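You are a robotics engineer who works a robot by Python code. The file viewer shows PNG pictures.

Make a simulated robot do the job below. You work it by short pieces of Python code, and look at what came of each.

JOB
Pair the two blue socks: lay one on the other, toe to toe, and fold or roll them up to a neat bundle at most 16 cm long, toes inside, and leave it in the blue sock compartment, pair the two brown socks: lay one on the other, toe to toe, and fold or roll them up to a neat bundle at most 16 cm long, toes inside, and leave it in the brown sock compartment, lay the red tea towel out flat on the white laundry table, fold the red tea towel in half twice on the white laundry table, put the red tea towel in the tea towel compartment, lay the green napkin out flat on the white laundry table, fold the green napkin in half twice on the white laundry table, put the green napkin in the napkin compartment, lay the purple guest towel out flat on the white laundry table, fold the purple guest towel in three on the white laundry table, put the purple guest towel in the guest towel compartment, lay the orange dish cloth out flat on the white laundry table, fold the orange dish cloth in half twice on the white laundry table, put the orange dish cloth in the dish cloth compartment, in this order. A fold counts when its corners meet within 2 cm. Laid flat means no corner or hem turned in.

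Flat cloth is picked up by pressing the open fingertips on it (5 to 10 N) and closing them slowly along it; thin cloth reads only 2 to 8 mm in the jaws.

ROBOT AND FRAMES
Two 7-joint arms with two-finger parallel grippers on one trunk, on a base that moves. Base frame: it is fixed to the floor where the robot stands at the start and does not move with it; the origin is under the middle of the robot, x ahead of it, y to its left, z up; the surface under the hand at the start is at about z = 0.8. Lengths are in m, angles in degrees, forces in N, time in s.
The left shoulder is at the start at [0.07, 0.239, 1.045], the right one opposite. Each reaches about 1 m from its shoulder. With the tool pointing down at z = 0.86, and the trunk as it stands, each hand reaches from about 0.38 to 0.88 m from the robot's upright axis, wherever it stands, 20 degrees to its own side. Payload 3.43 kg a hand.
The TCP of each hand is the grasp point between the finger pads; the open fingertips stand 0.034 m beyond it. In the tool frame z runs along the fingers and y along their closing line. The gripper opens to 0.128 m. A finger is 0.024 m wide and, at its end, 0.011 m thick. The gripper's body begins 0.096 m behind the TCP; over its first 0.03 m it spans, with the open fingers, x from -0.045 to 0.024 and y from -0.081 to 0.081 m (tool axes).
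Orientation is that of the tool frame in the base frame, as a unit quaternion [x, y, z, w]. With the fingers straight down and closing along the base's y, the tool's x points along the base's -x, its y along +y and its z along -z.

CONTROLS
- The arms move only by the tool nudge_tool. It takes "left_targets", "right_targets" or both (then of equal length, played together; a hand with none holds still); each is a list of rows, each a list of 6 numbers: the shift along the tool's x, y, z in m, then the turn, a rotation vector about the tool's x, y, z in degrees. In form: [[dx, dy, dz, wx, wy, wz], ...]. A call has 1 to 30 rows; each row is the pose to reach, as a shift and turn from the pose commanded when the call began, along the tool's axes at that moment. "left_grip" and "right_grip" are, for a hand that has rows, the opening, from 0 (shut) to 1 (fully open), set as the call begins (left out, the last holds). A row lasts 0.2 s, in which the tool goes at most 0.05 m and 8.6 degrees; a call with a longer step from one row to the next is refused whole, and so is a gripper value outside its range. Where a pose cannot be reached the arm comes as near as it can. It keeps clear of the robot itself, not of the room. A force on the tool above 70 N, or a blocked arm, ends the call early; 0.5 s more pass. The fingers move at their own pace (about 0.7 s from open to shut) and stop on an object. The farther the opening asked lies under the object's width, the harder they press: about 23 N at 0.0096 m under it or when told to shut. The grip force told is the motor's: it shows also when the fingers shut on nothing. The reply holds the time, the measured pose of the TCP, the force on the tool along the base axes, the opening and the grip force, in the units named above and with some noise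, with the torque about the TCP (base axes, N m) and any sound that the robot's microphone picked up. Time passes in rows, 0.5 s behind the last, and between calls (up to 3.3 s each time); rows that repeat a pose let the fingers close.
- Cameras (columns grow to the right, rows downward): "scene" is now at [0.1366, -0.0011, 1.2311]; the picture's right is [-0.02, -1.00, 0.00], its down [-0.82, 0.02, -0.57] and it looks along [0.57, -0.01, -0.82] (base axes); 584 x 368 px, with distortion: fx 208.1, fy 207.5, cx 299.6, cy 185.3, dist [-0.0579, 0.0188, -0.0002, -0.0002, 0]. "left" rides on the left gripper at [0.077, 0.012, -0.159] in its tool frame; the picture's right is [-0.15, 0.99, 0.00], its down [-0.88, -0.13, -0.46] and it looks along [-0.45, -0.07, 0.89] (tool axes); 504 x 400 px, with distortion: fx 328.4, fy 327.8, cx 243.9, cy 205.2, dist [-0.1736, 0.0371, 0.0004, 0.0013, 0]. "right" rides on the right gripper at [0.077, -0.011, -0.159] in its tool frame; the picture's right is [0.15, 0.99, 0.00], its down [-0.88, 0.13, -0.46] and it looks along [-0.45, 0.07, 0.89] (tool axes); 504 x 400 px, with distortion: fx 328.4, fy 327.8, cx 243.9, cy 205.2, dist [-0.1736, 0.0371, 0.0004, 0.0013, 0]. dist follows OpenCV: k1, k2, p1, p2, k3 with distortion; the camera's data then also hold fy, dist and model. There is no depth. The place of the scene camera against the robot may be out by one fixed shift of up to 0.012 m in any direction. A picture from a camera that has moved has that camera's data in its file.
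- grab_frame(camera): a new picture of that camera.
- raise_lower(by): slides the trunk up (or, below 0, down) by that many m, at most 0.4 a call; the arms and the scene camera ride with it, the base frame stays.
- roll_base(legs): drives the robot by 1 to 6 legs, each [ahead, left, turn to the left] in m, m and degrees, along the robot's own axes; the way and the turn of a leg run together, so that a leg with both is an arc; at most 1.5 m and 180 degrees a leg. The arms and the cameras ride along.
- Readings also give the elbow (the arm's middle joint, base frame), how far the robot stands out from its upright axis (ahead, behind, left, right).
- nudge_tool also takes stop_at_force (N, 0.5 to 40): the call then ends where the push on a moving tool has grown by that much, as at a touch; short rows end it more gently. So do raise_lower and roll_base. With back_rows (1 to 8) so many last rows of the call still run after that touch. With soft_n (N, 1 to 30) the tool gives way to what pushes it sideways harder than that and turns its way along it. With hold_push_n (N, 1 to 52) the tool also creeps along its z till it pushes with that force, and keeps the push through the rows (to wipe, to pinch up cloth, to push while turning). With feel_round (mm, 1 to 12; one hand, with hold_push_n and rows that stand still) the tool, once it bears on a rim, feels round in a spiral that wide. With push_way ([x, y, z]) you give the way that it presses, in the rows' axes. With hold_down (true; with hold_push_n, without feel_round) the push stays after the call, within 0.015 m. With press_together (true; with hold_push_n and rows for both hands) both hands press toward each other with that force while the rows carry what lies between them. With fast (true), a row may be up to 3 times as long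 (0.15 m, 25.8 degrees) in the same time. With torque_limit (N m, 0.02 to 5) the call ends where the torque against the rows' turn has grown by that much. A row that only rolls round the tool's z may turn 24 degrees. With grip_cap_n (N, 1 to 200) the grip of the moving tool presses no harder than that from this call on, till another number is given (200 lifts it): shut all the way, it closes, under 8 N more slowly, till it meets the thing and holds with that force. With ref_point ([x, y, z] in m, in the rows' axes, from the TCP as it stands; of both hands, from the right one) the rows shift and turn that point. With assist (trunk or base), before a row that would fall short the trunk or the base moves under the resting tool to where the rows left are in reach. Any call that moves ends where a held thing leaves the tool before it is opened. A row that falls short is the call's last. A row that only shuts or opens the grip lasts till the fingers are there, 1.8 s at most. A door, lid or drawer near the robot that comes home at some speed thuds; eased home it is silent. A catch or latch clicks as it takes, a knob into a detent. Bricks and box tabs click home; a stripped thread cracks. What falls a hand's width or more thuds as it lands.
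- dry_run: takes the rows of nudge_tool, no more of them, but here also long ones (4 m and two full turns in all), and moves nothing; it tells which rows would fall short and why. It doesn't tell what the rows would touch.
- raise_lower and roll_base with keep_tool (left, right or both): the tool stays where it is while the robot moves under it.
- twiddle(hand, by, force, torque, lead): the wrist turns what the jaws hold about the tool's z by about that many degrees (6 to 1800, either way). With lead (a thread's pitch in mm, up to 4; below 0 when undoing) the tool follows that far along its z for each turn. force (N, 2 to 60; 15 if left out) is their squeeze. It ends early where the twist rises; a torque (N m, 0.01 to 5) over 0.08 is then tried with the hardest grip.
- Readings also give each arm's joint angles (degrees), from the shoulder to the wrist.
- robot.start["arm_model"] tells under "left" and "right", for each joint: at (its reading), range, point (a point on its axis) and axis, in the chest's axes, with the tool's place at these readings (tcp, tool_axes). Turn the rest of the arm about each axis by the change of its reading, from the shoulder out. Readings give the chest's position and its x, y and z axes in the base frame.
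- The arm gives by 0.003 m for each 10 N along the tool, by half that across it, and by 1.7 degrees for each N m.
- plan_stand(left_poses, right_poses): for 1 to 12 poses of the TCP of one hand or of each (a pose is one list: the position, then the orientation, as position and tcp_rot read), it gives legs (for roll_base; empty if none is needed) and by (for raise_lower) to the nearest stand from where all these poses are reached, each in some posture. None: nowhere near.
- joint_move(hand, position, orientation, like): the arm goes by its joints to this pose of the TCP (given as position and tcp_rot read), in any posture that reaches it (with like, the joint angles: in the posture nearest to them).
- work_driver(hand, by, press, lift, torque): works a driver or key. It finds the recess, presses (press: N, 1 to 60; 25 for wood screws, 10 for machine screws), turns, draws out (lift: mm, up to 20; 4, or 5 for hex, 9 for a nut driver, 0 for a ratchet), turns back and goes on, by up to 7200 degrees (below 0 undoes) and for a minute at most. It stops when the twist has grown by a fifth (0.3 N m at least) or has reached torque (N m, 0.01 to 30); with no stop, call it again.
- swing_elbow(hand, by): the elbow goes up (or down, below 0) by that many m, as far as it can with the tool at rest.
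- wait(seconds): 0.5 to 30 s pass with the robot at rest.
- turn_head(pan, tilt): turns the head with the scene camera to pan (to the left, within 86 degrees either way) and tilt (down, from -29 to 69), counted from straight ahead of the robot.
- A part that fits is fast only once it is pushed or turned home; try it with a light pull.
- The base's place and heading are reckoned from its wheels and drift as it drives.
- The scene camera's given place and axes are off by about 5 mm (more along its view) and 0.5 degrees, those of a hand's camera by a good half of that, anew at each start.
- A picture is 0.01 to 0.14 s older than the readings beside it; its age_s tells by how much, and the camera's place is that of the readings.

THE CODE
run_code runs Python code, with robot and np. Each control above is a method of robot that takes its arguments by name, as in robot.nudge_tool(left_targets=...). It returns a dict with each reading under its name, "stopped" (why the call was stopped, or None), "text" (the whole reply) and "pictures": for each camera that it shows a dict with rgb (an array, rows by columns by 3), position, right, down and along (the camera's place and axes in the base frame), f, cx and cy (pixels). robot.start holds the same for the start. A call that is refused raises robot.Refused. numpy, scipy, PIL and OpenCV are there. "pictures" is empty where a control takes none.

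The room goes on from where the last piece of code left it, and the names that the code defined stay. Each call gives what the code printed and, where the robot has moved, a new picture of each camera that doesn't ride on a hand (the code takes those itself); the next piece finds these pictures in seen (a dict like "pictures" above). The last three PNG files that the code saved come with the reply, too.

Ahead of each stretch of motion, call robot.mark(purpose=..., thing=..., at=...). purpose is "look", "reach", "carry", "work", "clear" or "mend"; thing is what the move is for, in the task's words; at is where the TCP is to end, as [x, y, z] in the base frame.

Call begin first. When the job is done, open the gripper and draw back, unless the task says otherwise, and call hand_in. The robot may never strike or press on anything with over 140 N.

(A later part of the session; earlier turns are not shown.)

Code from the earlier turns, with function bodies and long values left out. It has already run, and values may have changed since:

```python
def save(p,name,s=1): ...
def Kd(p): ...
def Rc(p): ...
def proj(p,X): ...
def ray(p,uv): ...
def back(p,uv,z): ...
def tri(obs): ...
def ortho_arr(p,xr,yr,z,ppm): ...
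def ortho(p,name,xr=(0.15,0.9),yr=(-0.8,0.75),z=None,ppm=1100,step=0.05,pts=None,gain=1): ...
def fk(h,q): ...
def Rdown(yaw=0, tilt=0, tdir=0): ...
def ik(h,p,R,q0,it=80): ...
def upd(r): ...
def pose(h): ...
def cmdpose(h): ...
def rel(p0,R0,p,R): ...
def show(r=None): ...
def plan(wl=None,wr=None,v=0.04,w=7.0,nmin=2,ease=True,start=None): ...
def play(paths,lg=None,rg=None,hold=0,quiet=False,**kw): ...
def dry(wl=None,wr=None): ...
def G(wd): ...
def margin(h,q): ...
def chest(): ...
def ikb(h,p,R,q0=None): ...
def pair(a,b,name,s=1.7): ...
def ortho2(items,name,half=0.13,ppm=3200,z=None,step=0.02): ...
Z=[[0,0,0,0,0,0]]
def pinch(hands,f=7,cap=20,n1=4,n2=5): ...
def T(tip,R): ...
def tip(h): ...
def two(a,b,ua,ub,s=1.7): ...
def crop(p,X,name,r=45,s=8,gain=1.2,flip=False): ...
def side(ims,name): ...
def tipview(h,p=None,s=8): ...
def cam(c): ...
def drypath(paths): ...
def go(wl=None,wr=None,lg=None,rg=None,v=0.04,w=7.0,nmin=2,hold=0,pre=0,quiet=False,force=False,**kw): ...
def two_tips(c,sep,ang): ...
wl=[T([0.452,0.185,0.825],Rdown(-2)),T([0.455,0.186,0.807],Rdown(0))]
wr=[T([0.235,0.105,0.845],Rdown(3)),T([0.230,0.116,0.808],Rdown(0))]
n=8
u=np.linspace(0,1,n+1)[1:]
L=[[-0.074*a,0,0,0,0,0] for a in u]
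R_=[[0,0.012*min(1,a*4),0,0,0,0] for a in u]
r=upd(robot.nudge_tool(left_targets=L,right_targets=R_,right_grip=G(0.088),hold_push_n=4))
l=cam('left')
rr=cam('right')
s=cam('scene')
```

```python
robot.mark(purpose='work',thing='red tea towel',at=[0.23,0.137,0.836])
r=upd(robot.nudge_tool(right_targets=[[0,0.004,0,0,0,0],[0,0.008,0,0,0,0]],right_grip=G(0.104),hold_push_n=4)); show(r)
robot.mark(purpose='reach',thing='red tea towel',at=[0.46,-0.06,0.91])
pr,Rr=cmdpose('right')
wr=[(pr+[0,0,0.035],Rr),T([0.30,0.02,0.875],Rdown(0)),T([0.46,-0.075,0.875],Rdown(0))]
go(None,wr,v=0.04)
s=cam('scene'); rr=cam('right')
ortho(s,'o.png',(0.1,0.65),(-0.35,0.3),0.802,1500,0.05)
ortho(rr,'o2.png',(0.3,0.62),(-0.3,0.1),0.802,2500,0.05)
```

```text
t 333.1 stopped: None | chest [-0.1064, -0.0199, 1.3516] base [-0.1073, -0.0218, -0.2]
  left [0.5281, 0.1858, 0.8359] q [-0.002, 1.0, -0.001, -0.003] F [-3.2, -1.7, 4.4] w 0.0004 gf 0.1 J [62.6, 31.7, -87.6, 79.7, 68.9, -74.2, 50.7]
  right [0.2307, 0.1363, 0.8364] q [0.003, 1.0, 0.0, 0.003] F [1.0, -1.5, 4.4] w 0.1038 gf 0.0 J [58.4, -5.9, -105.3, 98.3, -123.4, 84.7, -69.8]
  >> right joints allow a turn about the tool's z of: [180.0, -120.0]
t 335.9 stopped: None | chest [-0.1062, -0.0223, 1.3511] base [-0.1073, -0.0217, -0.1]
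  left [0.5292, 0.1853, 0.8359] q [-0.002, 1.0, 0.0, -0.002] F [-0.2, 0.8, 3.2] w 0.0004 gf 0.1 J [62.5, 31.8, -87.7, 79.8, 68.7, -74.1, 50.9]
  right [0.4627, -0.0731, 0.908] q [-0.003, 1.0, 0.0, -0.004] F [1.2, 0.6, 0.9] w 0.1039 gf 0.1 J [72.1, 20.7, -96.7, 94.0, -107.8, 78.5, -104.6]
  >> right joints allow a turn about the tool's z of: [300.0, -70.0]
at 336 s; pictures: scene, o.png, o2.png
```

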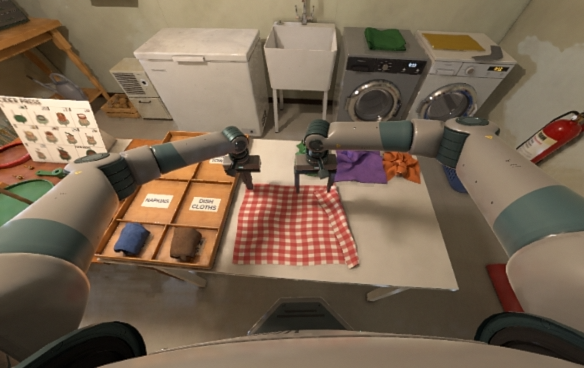

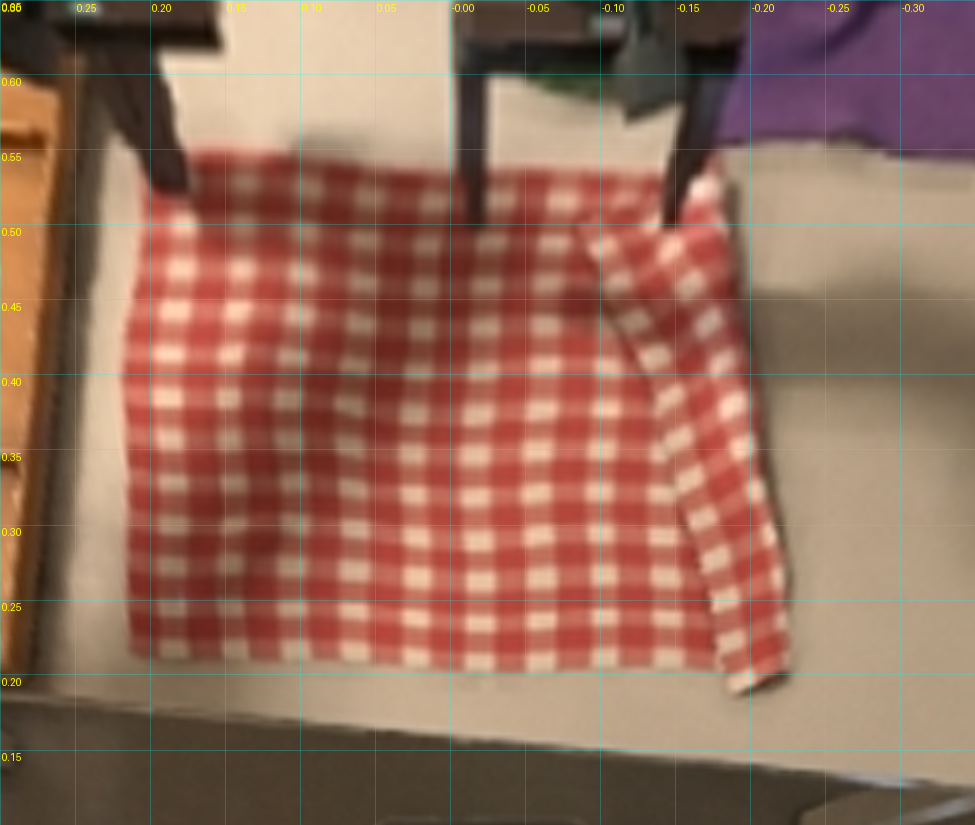

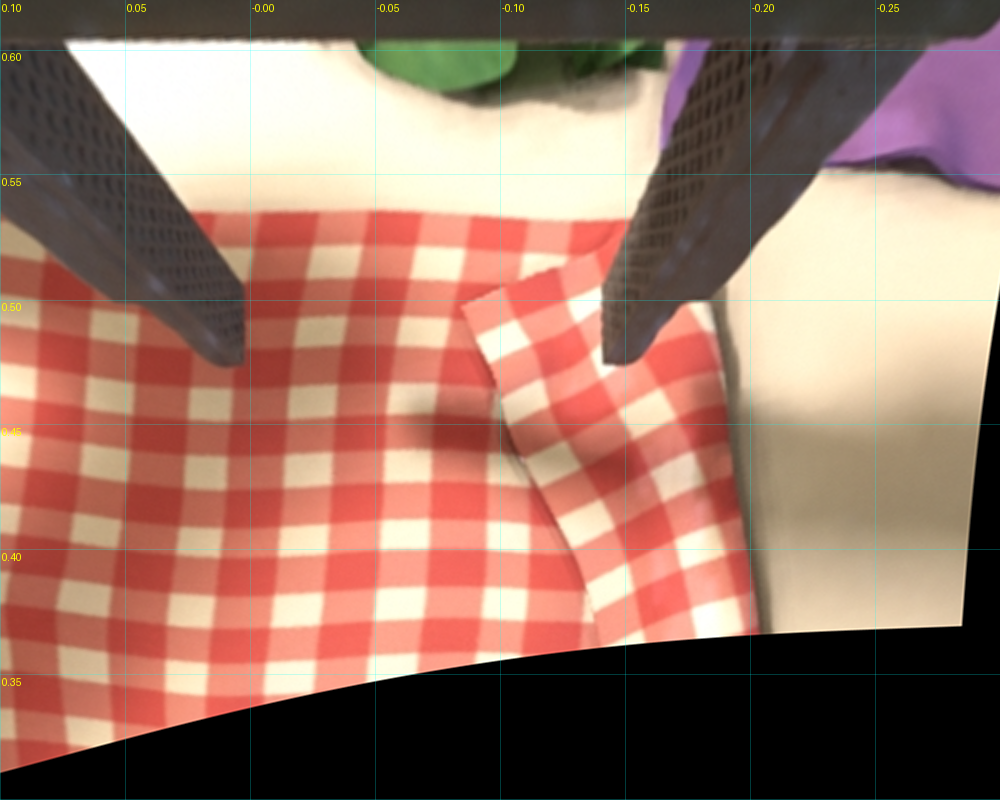

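```python
robot.mark(purpose='reach',thing='red tea towel',at=[0.482,-0.058,0.838])
go(None,[T([0.478,-0.06,0.835],Rdown(0)),T([0.482,-0.056,0.805],Rdown(0))],rg=0.0,v=0.02,quiet=True)
robot.mark(purpose='work',thing='red tea towel',at=[0.475,-0.29,0.837])
r=upd(robot.nudge_tool(right_targets=Z*3,hold_push_n=2)); show(r)
n=8; u=np.linspace(0,1,n+1)[1:]
r=upd(robot.nudge_tool(right_targets=[[0.003*a,-0.11*a,0,0,0,0] for a in u],hold_push_n=1.5)); show(r)
s=cam('scene'); rr=cam('right')
ortho(s,'o.png',(0.1,0.65),(-0.35,0.3),0.802,1500,0.05)
save(rr,'r.png',2)
```

```text
t 338.9 stopped: None | chest [-0.1063, -0.0222, 1.3511] base [-0.1073, -0.0217, -0.1]
  left [0.5292, 0.1854, 0.8359] q [-0.002, 1.0, -0.001, -0.002] F [-0.3, 0.4, 2.5] w 0.0004 gf 0.1 J [62.5, 31.8, -87.7, 79.8, 68.7, -74.1, 50.9]
  right [0.4822, -0.0562, 0.8351] q [-0.001, 1.0, 0.0, 0.001] F [-0.1, 0.1, 0.4] w 0.0 gf 11.0 J [67.1, 15.6, -98.7, 82.0, -111.0, 72.9, -109.2]
  >> right joints allow a turn about the tool's z of: [310.0, -60.0]
t 341.1 stopped: None | chest [-0.106, -0.0219, 1.3524] base [-0.1073, -0.0217, -0.1]
  left [0.5297, 0.184, 0.8352] q [-0.001, 1.0, -0.001, -0.001] F [-0.5, -0.3, 3.6] w 0.0005 gf 0.2 J [62.5, 31.8, -87.6, 79.7, 68.7, -74.0, 50.8]
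  right [0.4783, -0.1656, 0.8357] q [-0.002, 1.0, 0.002, 0.001] F [0.6, 2.8, 2.5] w 0.0 gf 10.4 J [67.4, 28.5, -99.2, 89.2, -110.9, 70.2, -114.5]
  >> right joints allow a turn about the tool's z of: [320.0, -60.0]
at 341 s; pictures: scene, o.png, r.png
```

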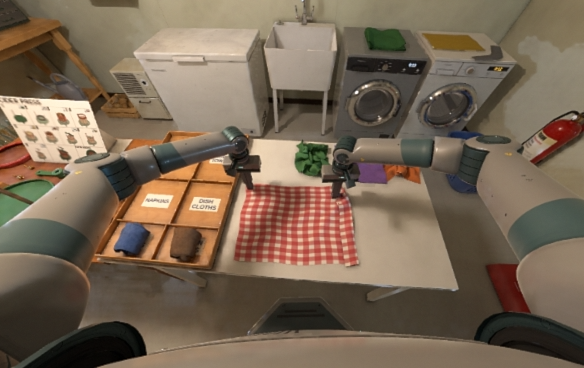

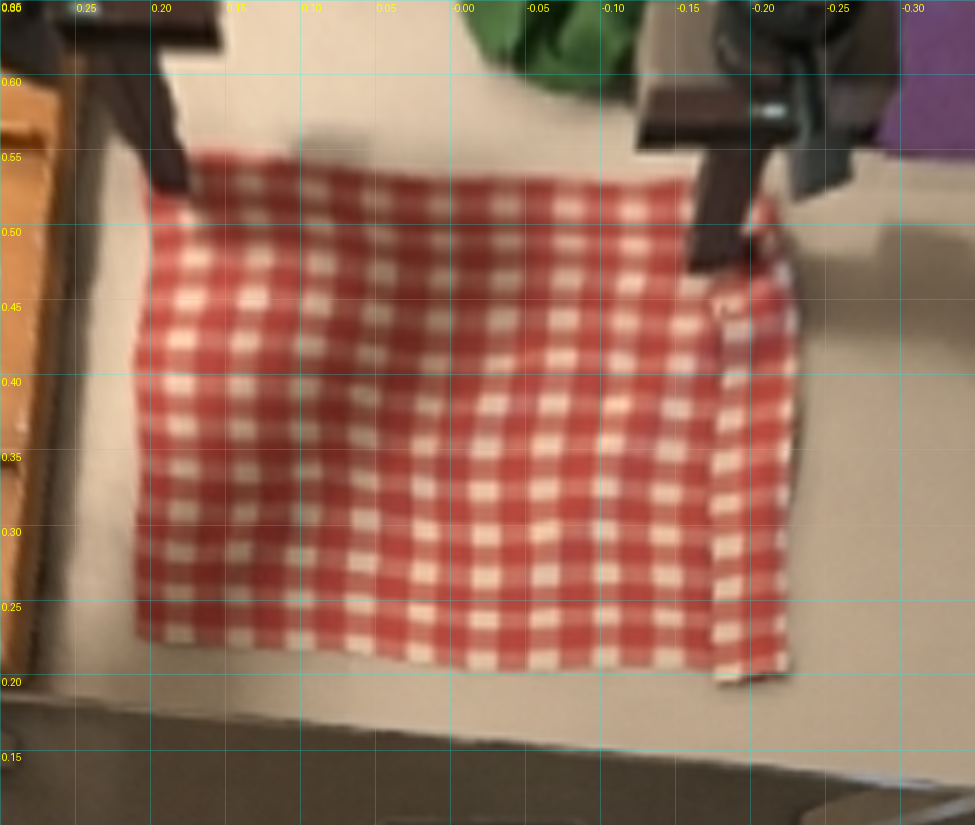

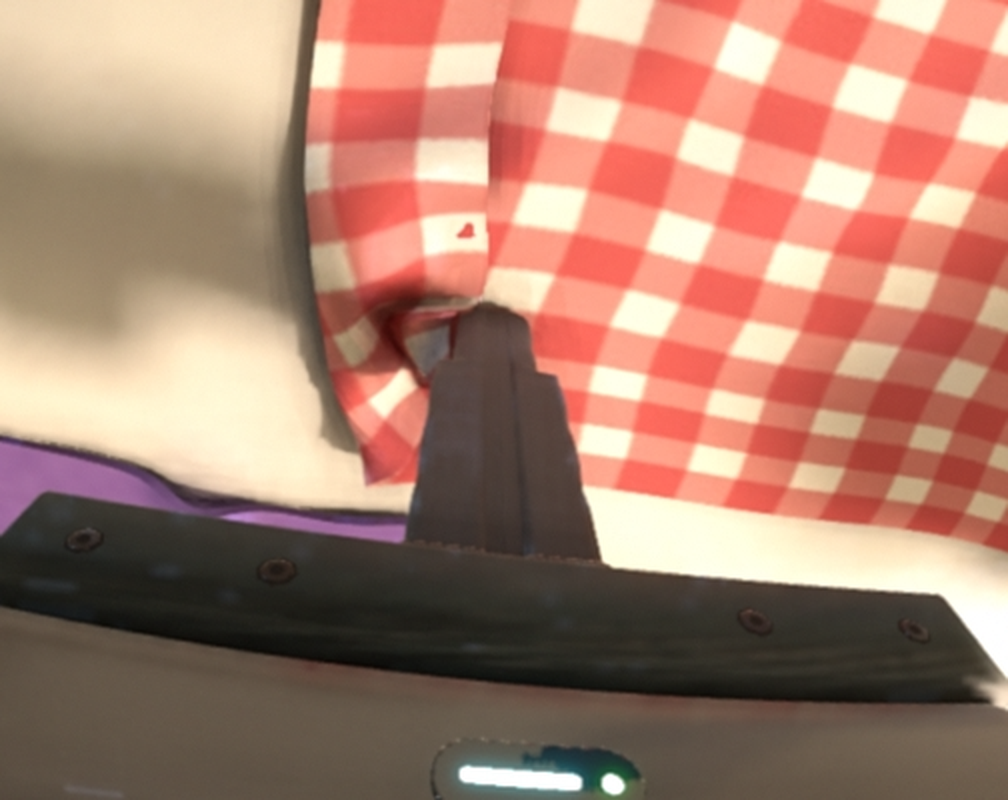

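```python
n=9; u=np.linspace(0,1,n+1)[1:]
r=upd(robot.nudge_tool(right_targets=[[0.008*a,-0.125*a,0,0,0,0] for a in u],hold_push_n=1.5)); show(r)
s=cam('scene'); rr=cam('right')
ortho(s,'o.png',(0.1,0.65),(-0.35,0.3),0.802,1500,0.05)
save(rr,'r.png',2)
```

```text
t 343.6 stopped: None | chest [-0.1059, -0.0221, 1.3524] base [-0.1073, -0.0217, -0.1]
  left [0.5299, 0.1852, 0.8351] q [-0.002, 1.0, -0.001, -0.001] F [0.2, -0.2, 0.0] w 0.0004 gf 0.0 J [62.4, 31.8, -87.7, 79.7, 68.6, -73.9, 50.8]
  right [0.4718, -0.2928, 0.8355] q [-0.003, 1.0, 0.0, 0.001] F [-1.0, 1.3, 1.9] w 0.0 gf 10.4 J [67.3, 42.0, -99.4, 92.3, -109.5, 66.6, -124.8]
  >> right joints allow a turn about the tool's z of: [340.0, -50.0]
at 344 s; pictures: scene, o.png, r.png
```

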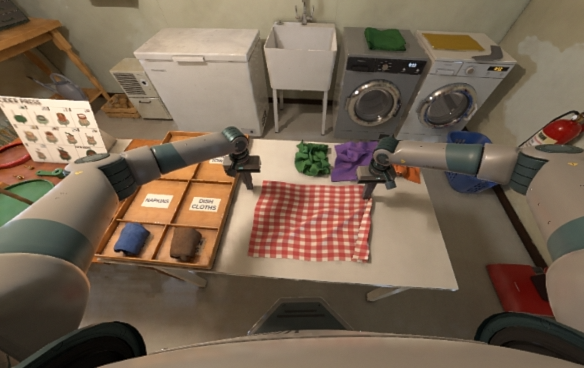

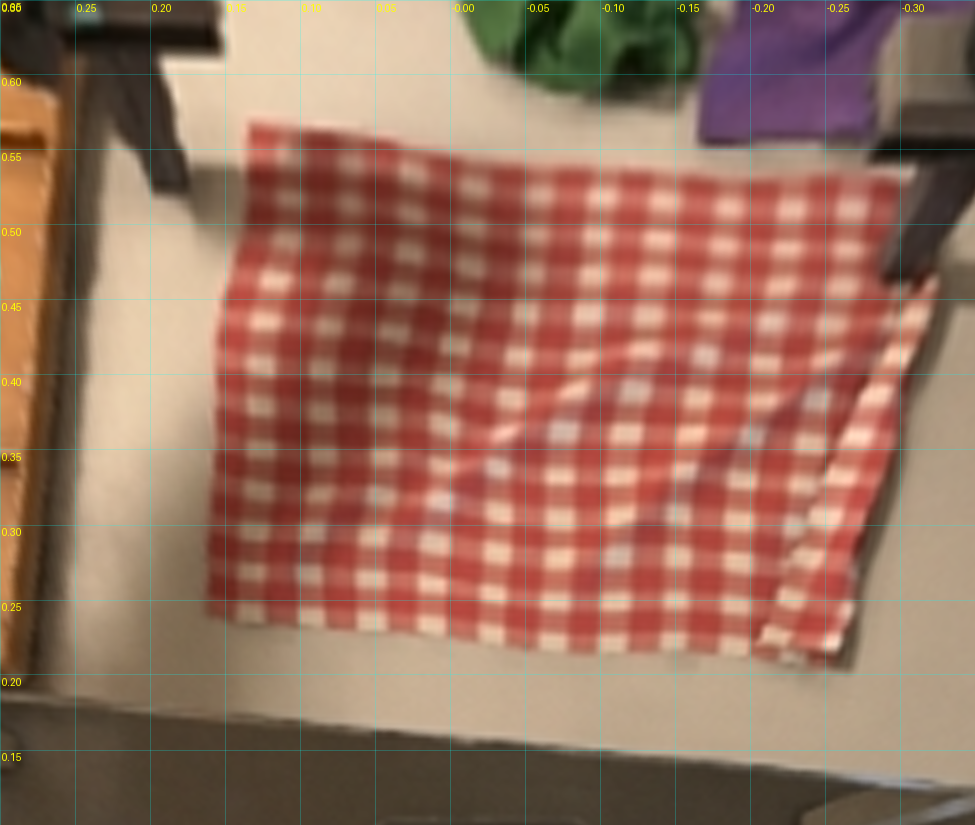

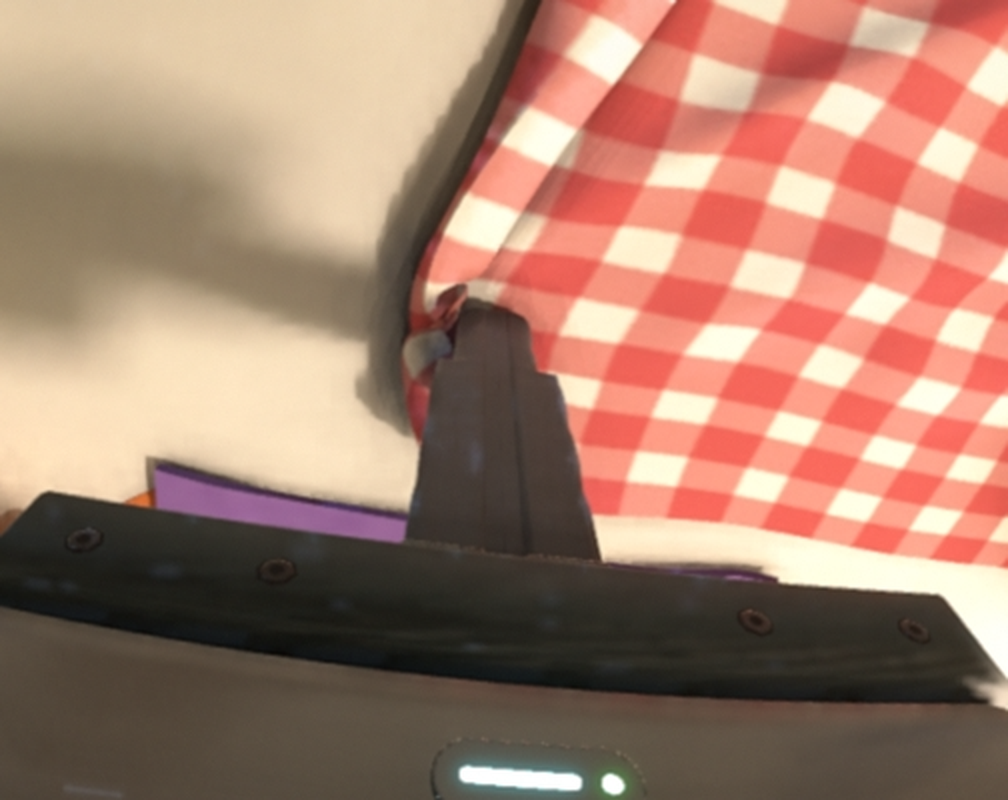

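```python
robot.mark(purpose='reach',thing='red tea towel',at=[0.41,0.095,0.838])
pl,Rl=cmdpose('left')
wl=[(pl+[-0.005,-0.003,0.03],Rdown(-12)),T([0.45,0.125,0.85],Rdown(-60)),T([0.41,0.095,0.825],Rdown(-92)),T([0.41,0.095,0.805],Rdown(-94))]
go(wl,None,lg=G(0.12),v=0.03,w=7.5,quiet=True)
robot.mark(purpose='work',thing='red tea towel',at=[0.465,-0.38,0.836])
r=upd(robot.nudge_tool(left_targets=Z*4,hold_push_n=12,hold_down=True)); show(r)
n=7; u=np.linspace(0,1,n+1)[1:]
r=upd(robot.nudge_tool(right_targets=[[0.008*a,-0.085*a,0,0,0,0] for a in u],hold_push_n=1.2)); show(r)
s=cam('scene'); rr=cam('right')
ortho(s,'o.png',(0.1,0.65),(-0.45,0.25),0.802,1500,0.05)
save(rr,'r.png',2)
```

```text
t 348.6 stopped: None | chest [-0.109, -0.0235, 1.354] base [-0.1073, -0.0217, -0.1]
  left [0.4103, 0.0967, 0.8367] q [0.732, 0.681, 0.002, -0.002] F [-1.6, 2.7, 12.2] w 0.1202 gf 0.0 J [66.0, 29.4, -101.5, 100.8, 63.6, -72.5, -16.0]
  right [0.4713, -0.2928, 0.8355] q [-0.002, 1.0, -0.001, 0.001] F [-0.1, -1.2, 3.1] w 0.0 gf 11.4 J [67.2, 41.8, -99.4, 91.9, -109.6, 66.6, -124.8]
  >> left joints allow a turn about the tool's z of: [170.0, -240.0]
t 350.6 stopped: None | chest [-0.1071, -0.0237, 1.3528] base [-0.1073, -0.0217, -0.1]
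  left [0.4117, 0.0958, 0.8351] q [0.732, 0.681, 0.002, -0.002] F [-1.9, 1.2, 11.0] w 0.1202 gf 0.1 J [66.0, 29.4, -101.5, 100.8, 63.6, -72.5, -16.1]
  right [0.4617, -0.3778, 0.8368] q [-0.002, 1.0, 0.0, 0.001] F [0.7, -0.3, 0.3] w 0.0 gf 10.8 J [66.7, 50.0, -99.0, 91.2, -107.2, 63.9, -134.1]
  >> right joints allow a turn about the tool's z of: [350.0, -40.0]
at 351 s; pictures: scene, o.png, r.png
```

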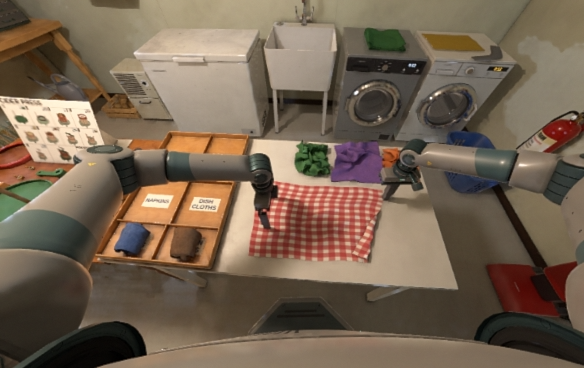

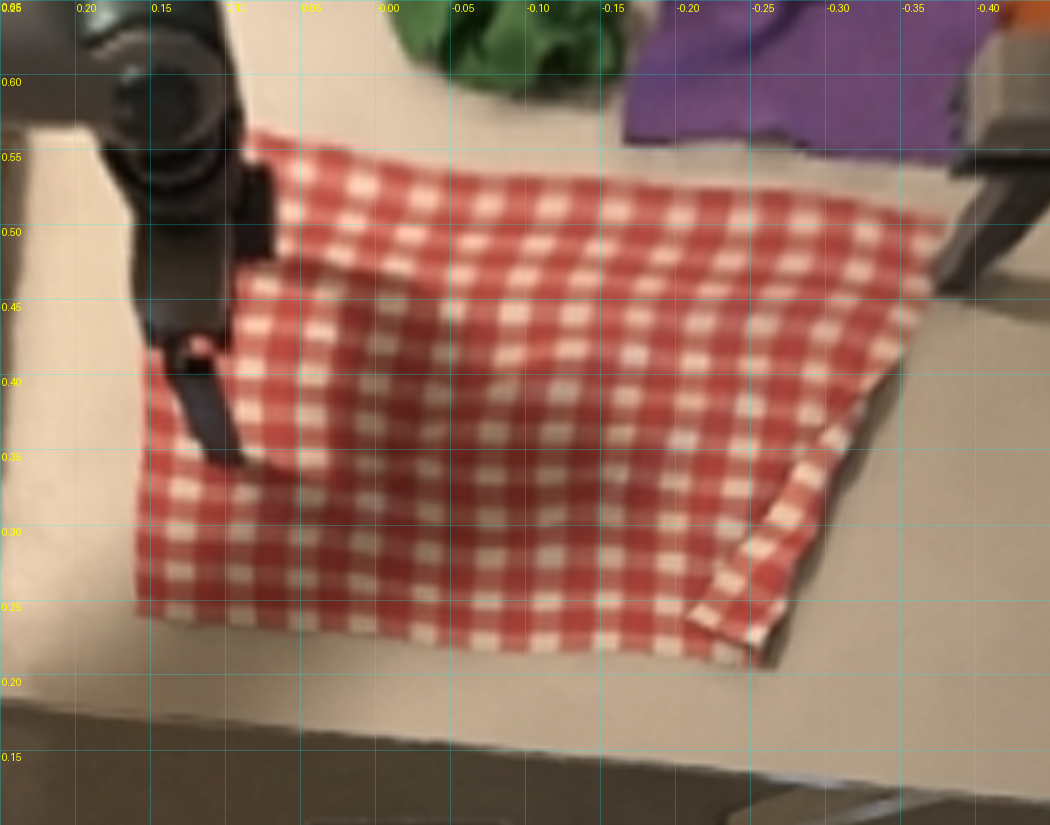

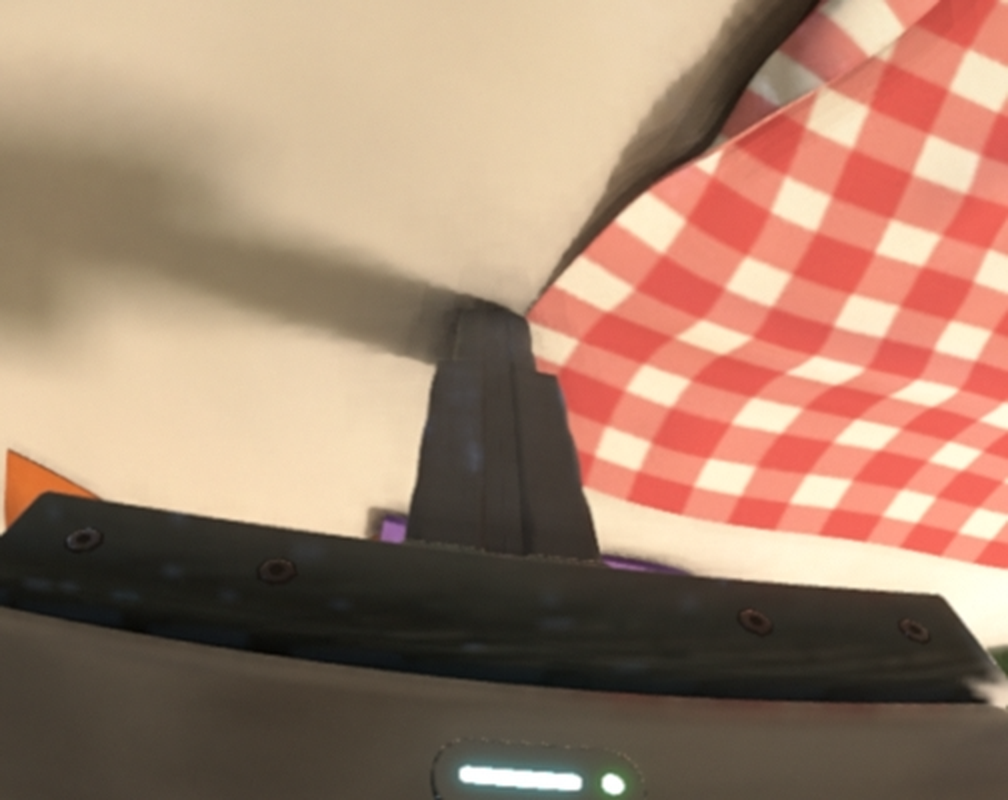

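```python
robot.mark(purpose='reach',thing='red tea towel',at=[0.257,-0.18,0.838])
pr,Rr=cmdpose('right')
go(None,[(pr+[-0.005,-0.003,0.03],Rr),T([0.34,-0.27,0.86],Rdown(-8)),T([0.262,-0.182,0.83],Rdown(-15)),T([0.258,-0.18,0.805],Rdown(-15))],v=0.04,quiet=True)
robot.mark(purpose='work',thing='red tea towel',at=[0.205,-0.355,0.836])
r=upd(robot.nudge_tool(right_targets=Z*3,hold_push_n=2)); show(r)
def stroke(h,d,f=1.2,step=0.014,**kw):
    p0,R0=cmdpose(h); d=np.array([d[0],d[1],0.]); n=int(np.ceil(np.linalg.norm(d)/step)); u=np.linspace(0,1,n+1)[1:]
    rows=[list(R0.T@(d*a))+[0,0,0] for a in u]
    r=upd(robot.nudge_tool(**{h+'_targets':rows},hold_push_n=f,**kw)); show(r); return r
stroke('right',(-0.05,-0.175))
s=cam('scene'); rr=cam('right')
ortho(s,'o.png',(0.1,0.65),(-0.45,0.25),0.802,1500,0.05)
save(rr,'r.png',2)
```

```text
t 354.7 stopped: None | chest [-0.1072, -0.0211, 1.3519] base [-0.1073, -0.0217, -0.1]
  left [0.4117, 0.0958, 0.8351] q [0.732, 0.681, 0.001, -0.001] F [-1.0, 0.7, 11.2] w 0.1201 gf 0.1 J [66.1, 29.4, -101.5, 100.9, 63.7, -72.5, -16.1]
  right [0.2614, -0.1769, 0.8364] q [0.129, 0.992, 0.0, 0.003] F [1.4, -0.1, -0.2] w 0.0 gf 10.8 J [56.1, 38.9, -101.5, 125.4, -131.6, 80.7, -72.4]
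  >> right joints allow a turn about the tool's z of: [290.0, -130.0]
t 358.1 stopped: None | chest [-0.109, -0.0235, 1.3519] base [-0.1073, -0.0217, -0.1]
  left [0.4117, 0.0955, 0.8351] q [0.732, 0.682, 0.001, -0.001] F [-1.2, 0.1, 9.9] w 0.1201 gf 0.0 J [66.1, 29.4, -101.4, 100.8, 63.8, -72.5, -16.1]
  right [0.2086, -0.3534, 0.8357] q [0.131, 0.991, 0.0, 0.003] F [1.0, -0.1, 0.2] w 0.0 gf 10.4 J [53.7, 66.0, -104.8, 131.3, -136.4, 67.1, -88.0]
  >> right joints allow a turn about the tool's z of: [320.0, -100.0]
at 358 s; pictures: scene, o.png, r.png
```

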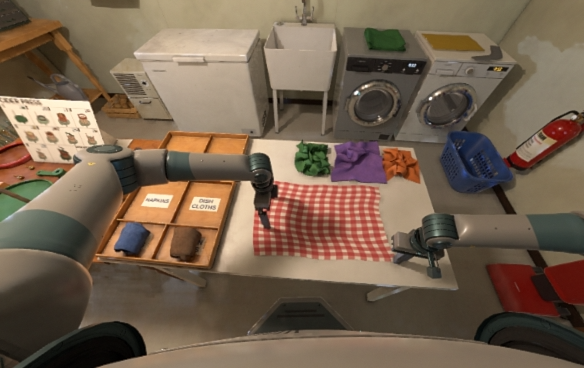

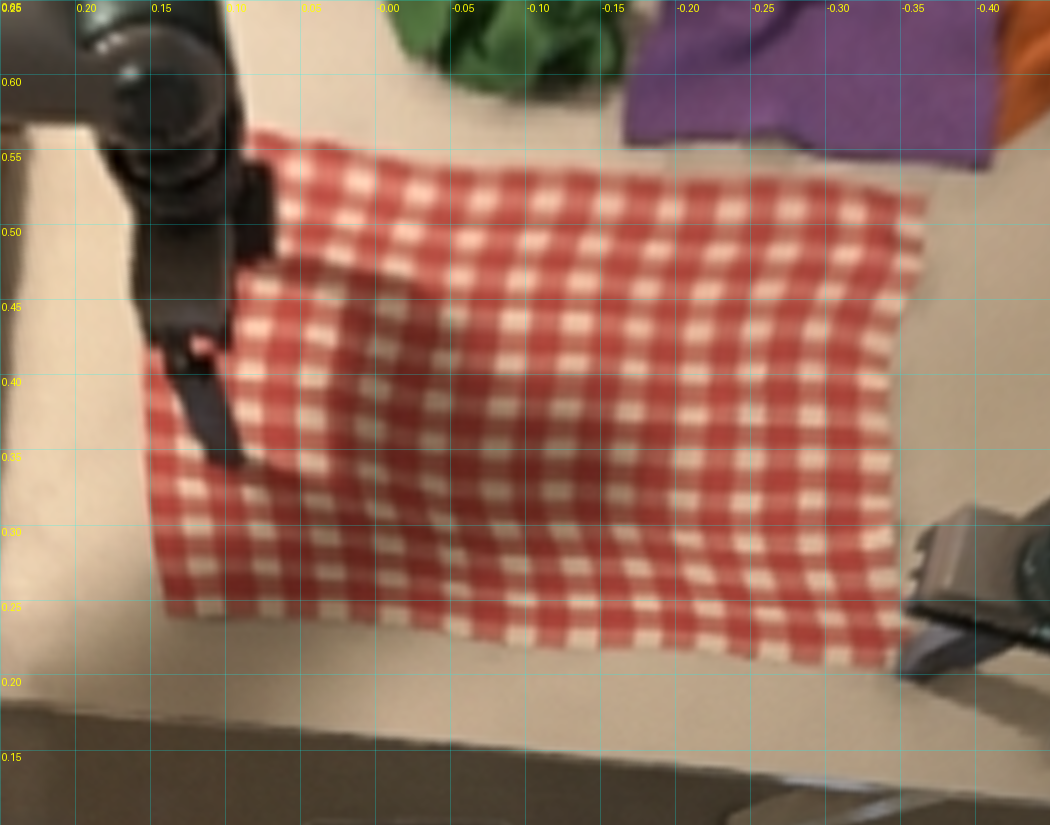

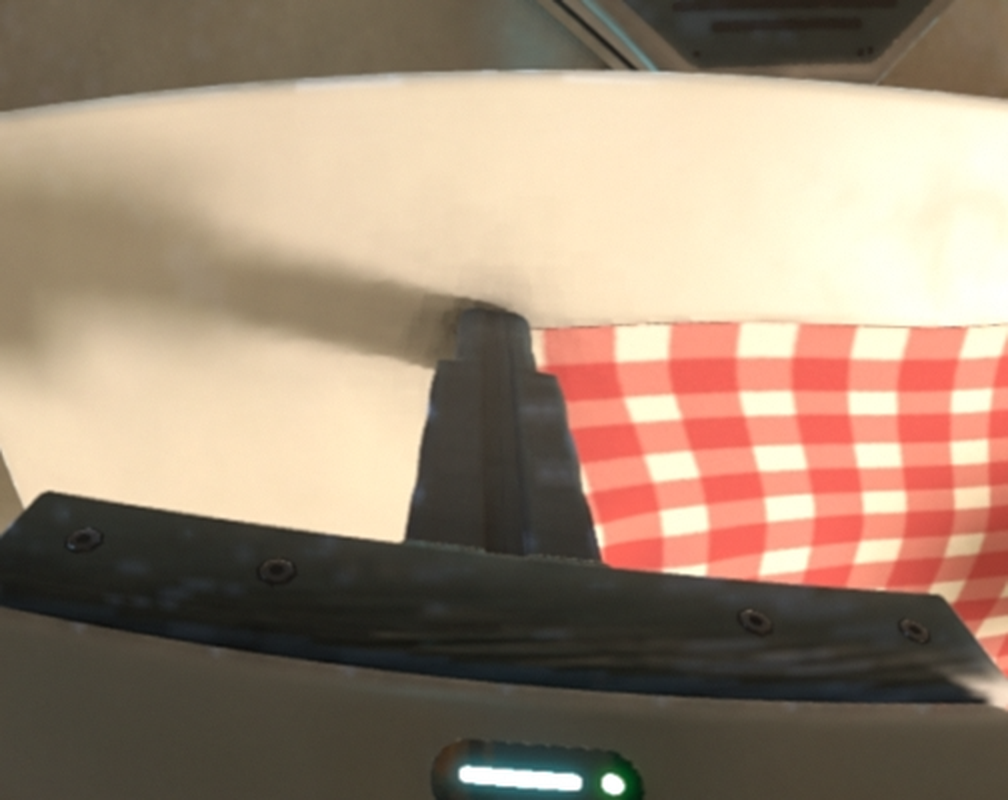

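```python
robot.mark(purpose='reach',thing='red tea towel',at=[0.275,0.12,0.88])
pl,Rl=cmdpose('left'); pr,Rr=cmdpose('right')
wl=[(pl+[0.003,0,0.035],Rl),T([0.48,0.11,0.86],Rdown(-94)),T([0.52,0.118,0.86],Rdown(-94)),T([0.53,0.12,0.855],Rdown(-94))]
wr=[(pr+[0.003,0.0,0.035],Rdown(-18)),T([0.25,-0.2,0.87],Rdown(-45)),T([0.27,0.02,0.87],Rdown(-80)),T([0.275,0.125,0.855],Rdown(-92))]
go(wl,wr,lg=G(0.046),rg=G(0.046),v=0.045,w=7.5)
s=cam('scene'); l=cam('left'); rr=cam('right')
ortho(s,'o.png',(0.1,0.65),(-0.45,0.25),0.802,1500,0.05)
pair(l,rr,'lr.png')
ortho2([(l,(0.53,0.10)),(rr,(0.27,0.10))],'o2.png',z=0.802)
```

```text
t 362.4 stopped: None | chest [-0.1055, -0.0207, 1.3524] base [-0.1073, -0.0217, -0.1]
  left [0.528, 0.12, 0.8878] q [0.731, 0.682, -0.002, 0.0] F [-0.4, -0.3, -0.1] w 0.0455 gf 0.0 J [72.2, 27.1, -96.8, 83.9, 75.2, -73.7, -34.0]
  right [0.2758, 0.1272, 0.8893] q [0.718, 0.696, 0.0, -0.002] F [-0.6, 0.1, -0.2] w 0.0463 gf 0.1 J [52.7, -2.6, -88.4, 100.0, -126.6, 98.7, 10.7]
  >> left joints allow a turn about the tool's z of: [140.0, -230.0] / right joints allow a turn about the tool's z of: [180.0, -200.0]
at 362 s; pictures: scene, o.png, lr.png, o2.png
```

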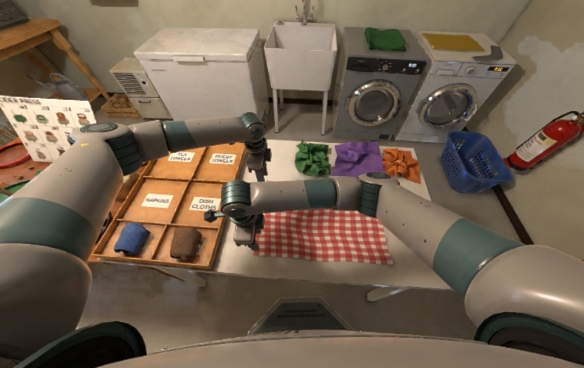

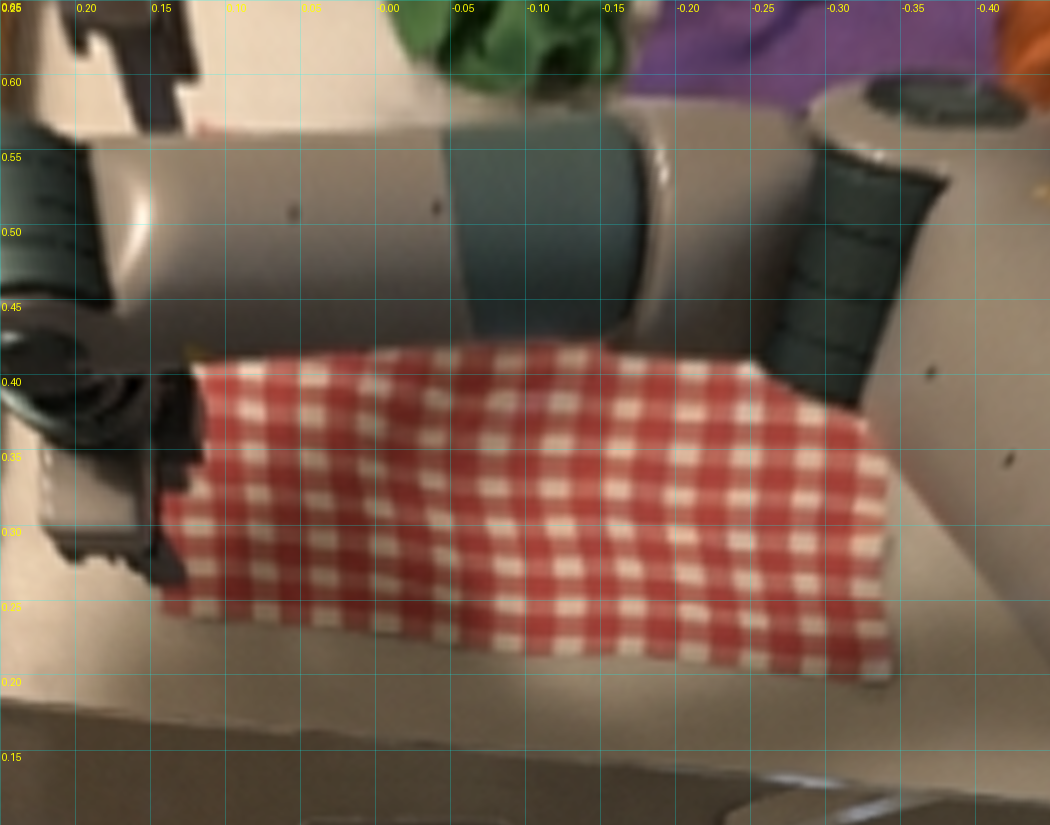

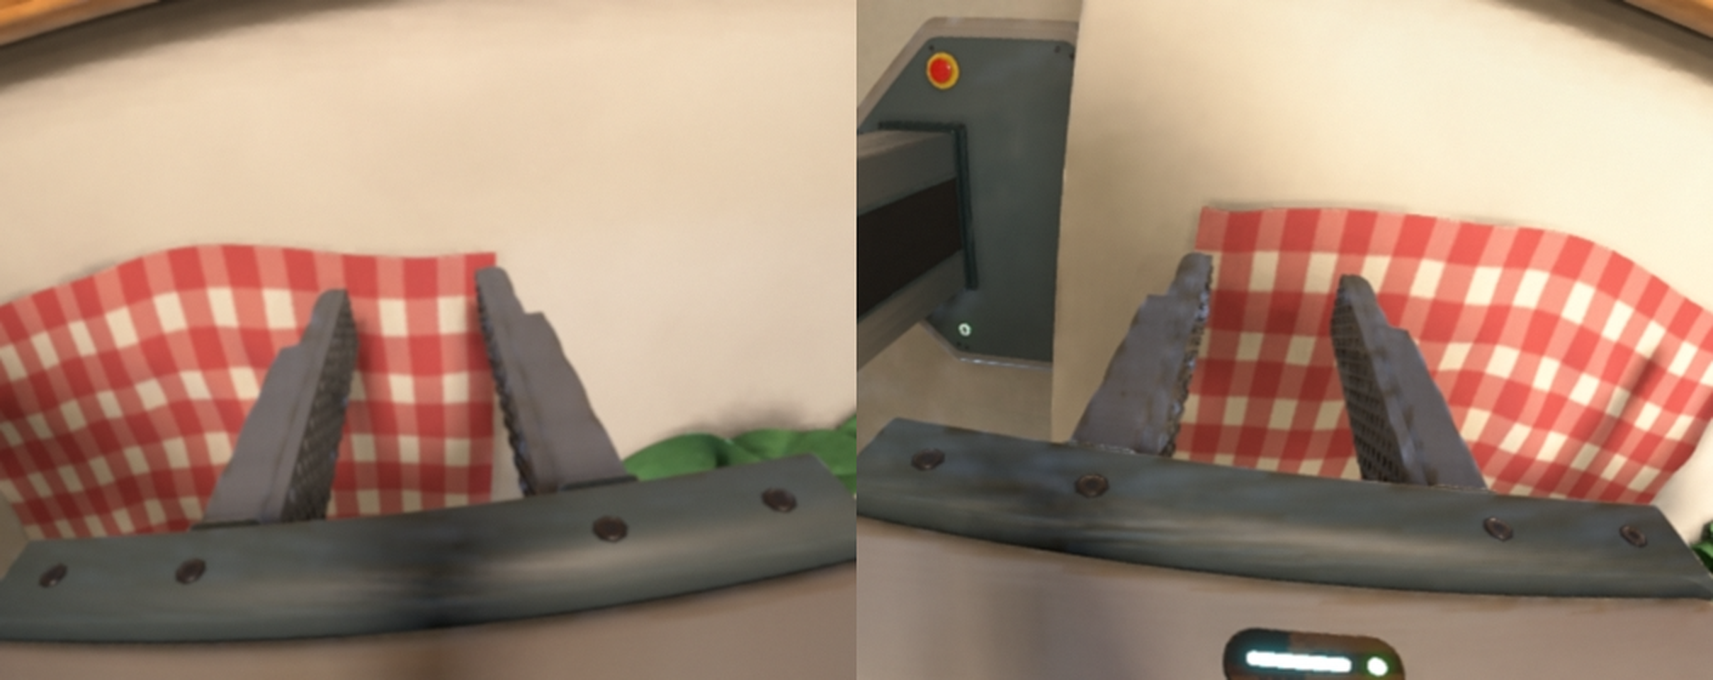

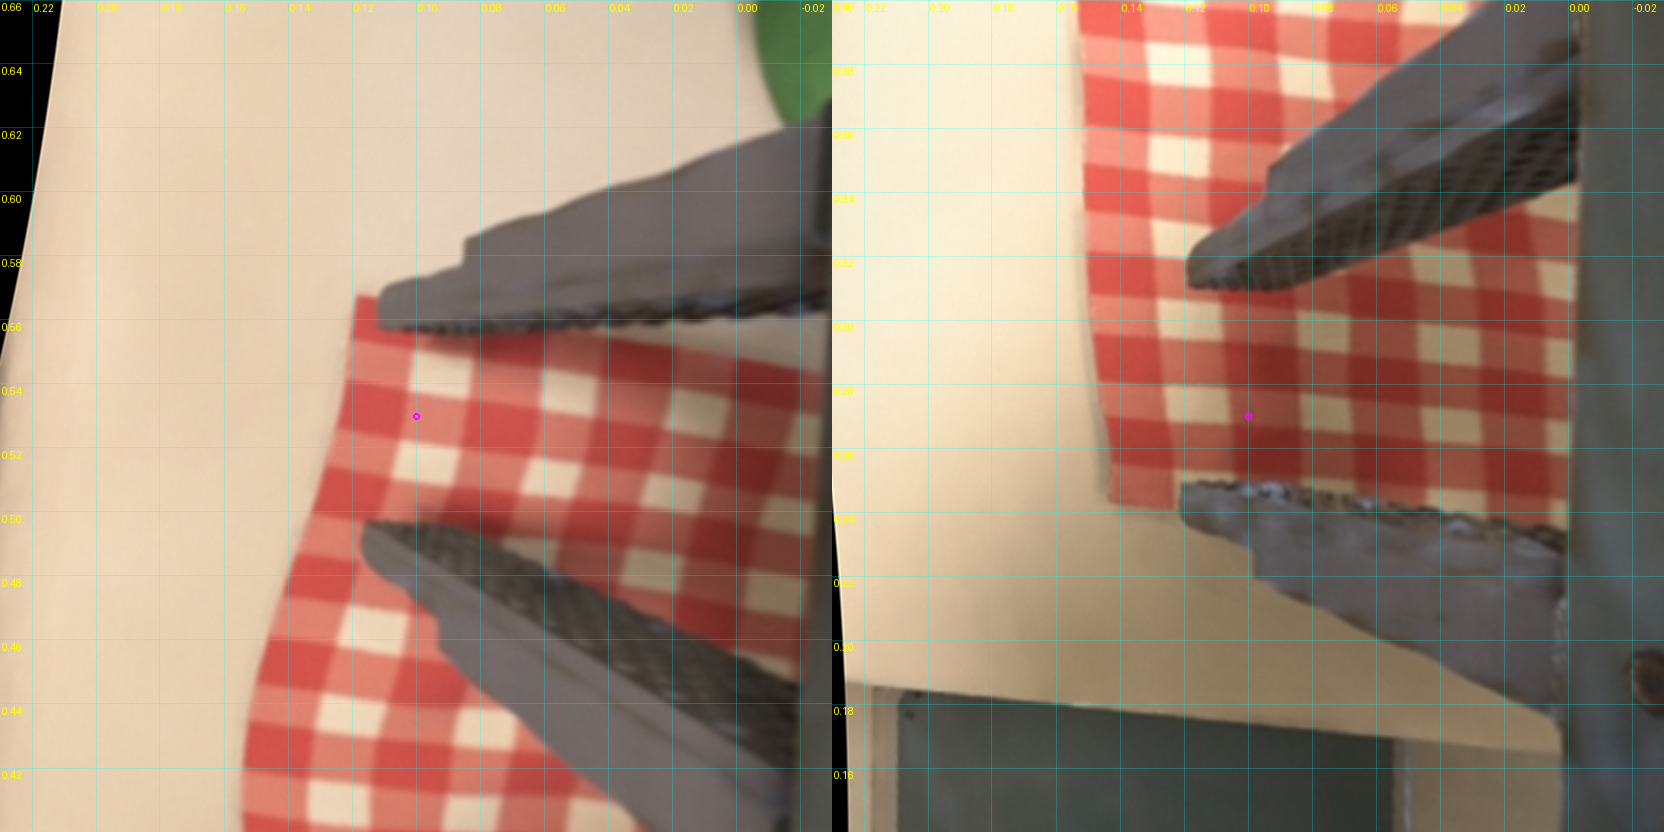

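```python
robot.mark(purpose='reach',thing='red tea towel',at=[0.278,0.142,0.838])
go([T([0.5333,0.121,0.8055],Rdown(-104))],[T([0.278,0.142,0.8055],Rdown(-83))],v=0.02)
l=cam('left'); rr=cam('right')
side([tipview('left',l),tipview('right',rr)],'tv.png')
ortho2([(l,(0.533,0.121)),(rr,(0.278,0.142))],'o2.png',z=0.802,half=0.07,ppm=5500,step=0.01)
```

```text
t 363.8 stopped: None | chest [-0.1055, -0.0205, 1.3524] base [-0.1073, -0.0217, -0.1]
  left [0.5334, 0.1217, 0.8393] q [0.789, 0.614, 0.001, 0.0] F [0.3, 0.4, 0.8] w 0.0455 gf 0.0 J [68.8, 24.8, -98.2, 77.7, 73.6, -69.8, -46.7]
  right [0.2779, 0.1404, 0.8392] q [0.665, 0.747, -0.002, 0.0] F [0.0, 0.2, -0.1] w 0.0463 gf 0.1 J [51.6, -4.4, -93.1, 92.4, -128.4, 92.0, 0.1]
  >> left joints allow a turn about the tool's z of: [120.0, -240.0] / right joints allow a turn about the tool's z of: [130.0, -190.0]
at 364 s; pictures: scene, tv.png, o2.png
```

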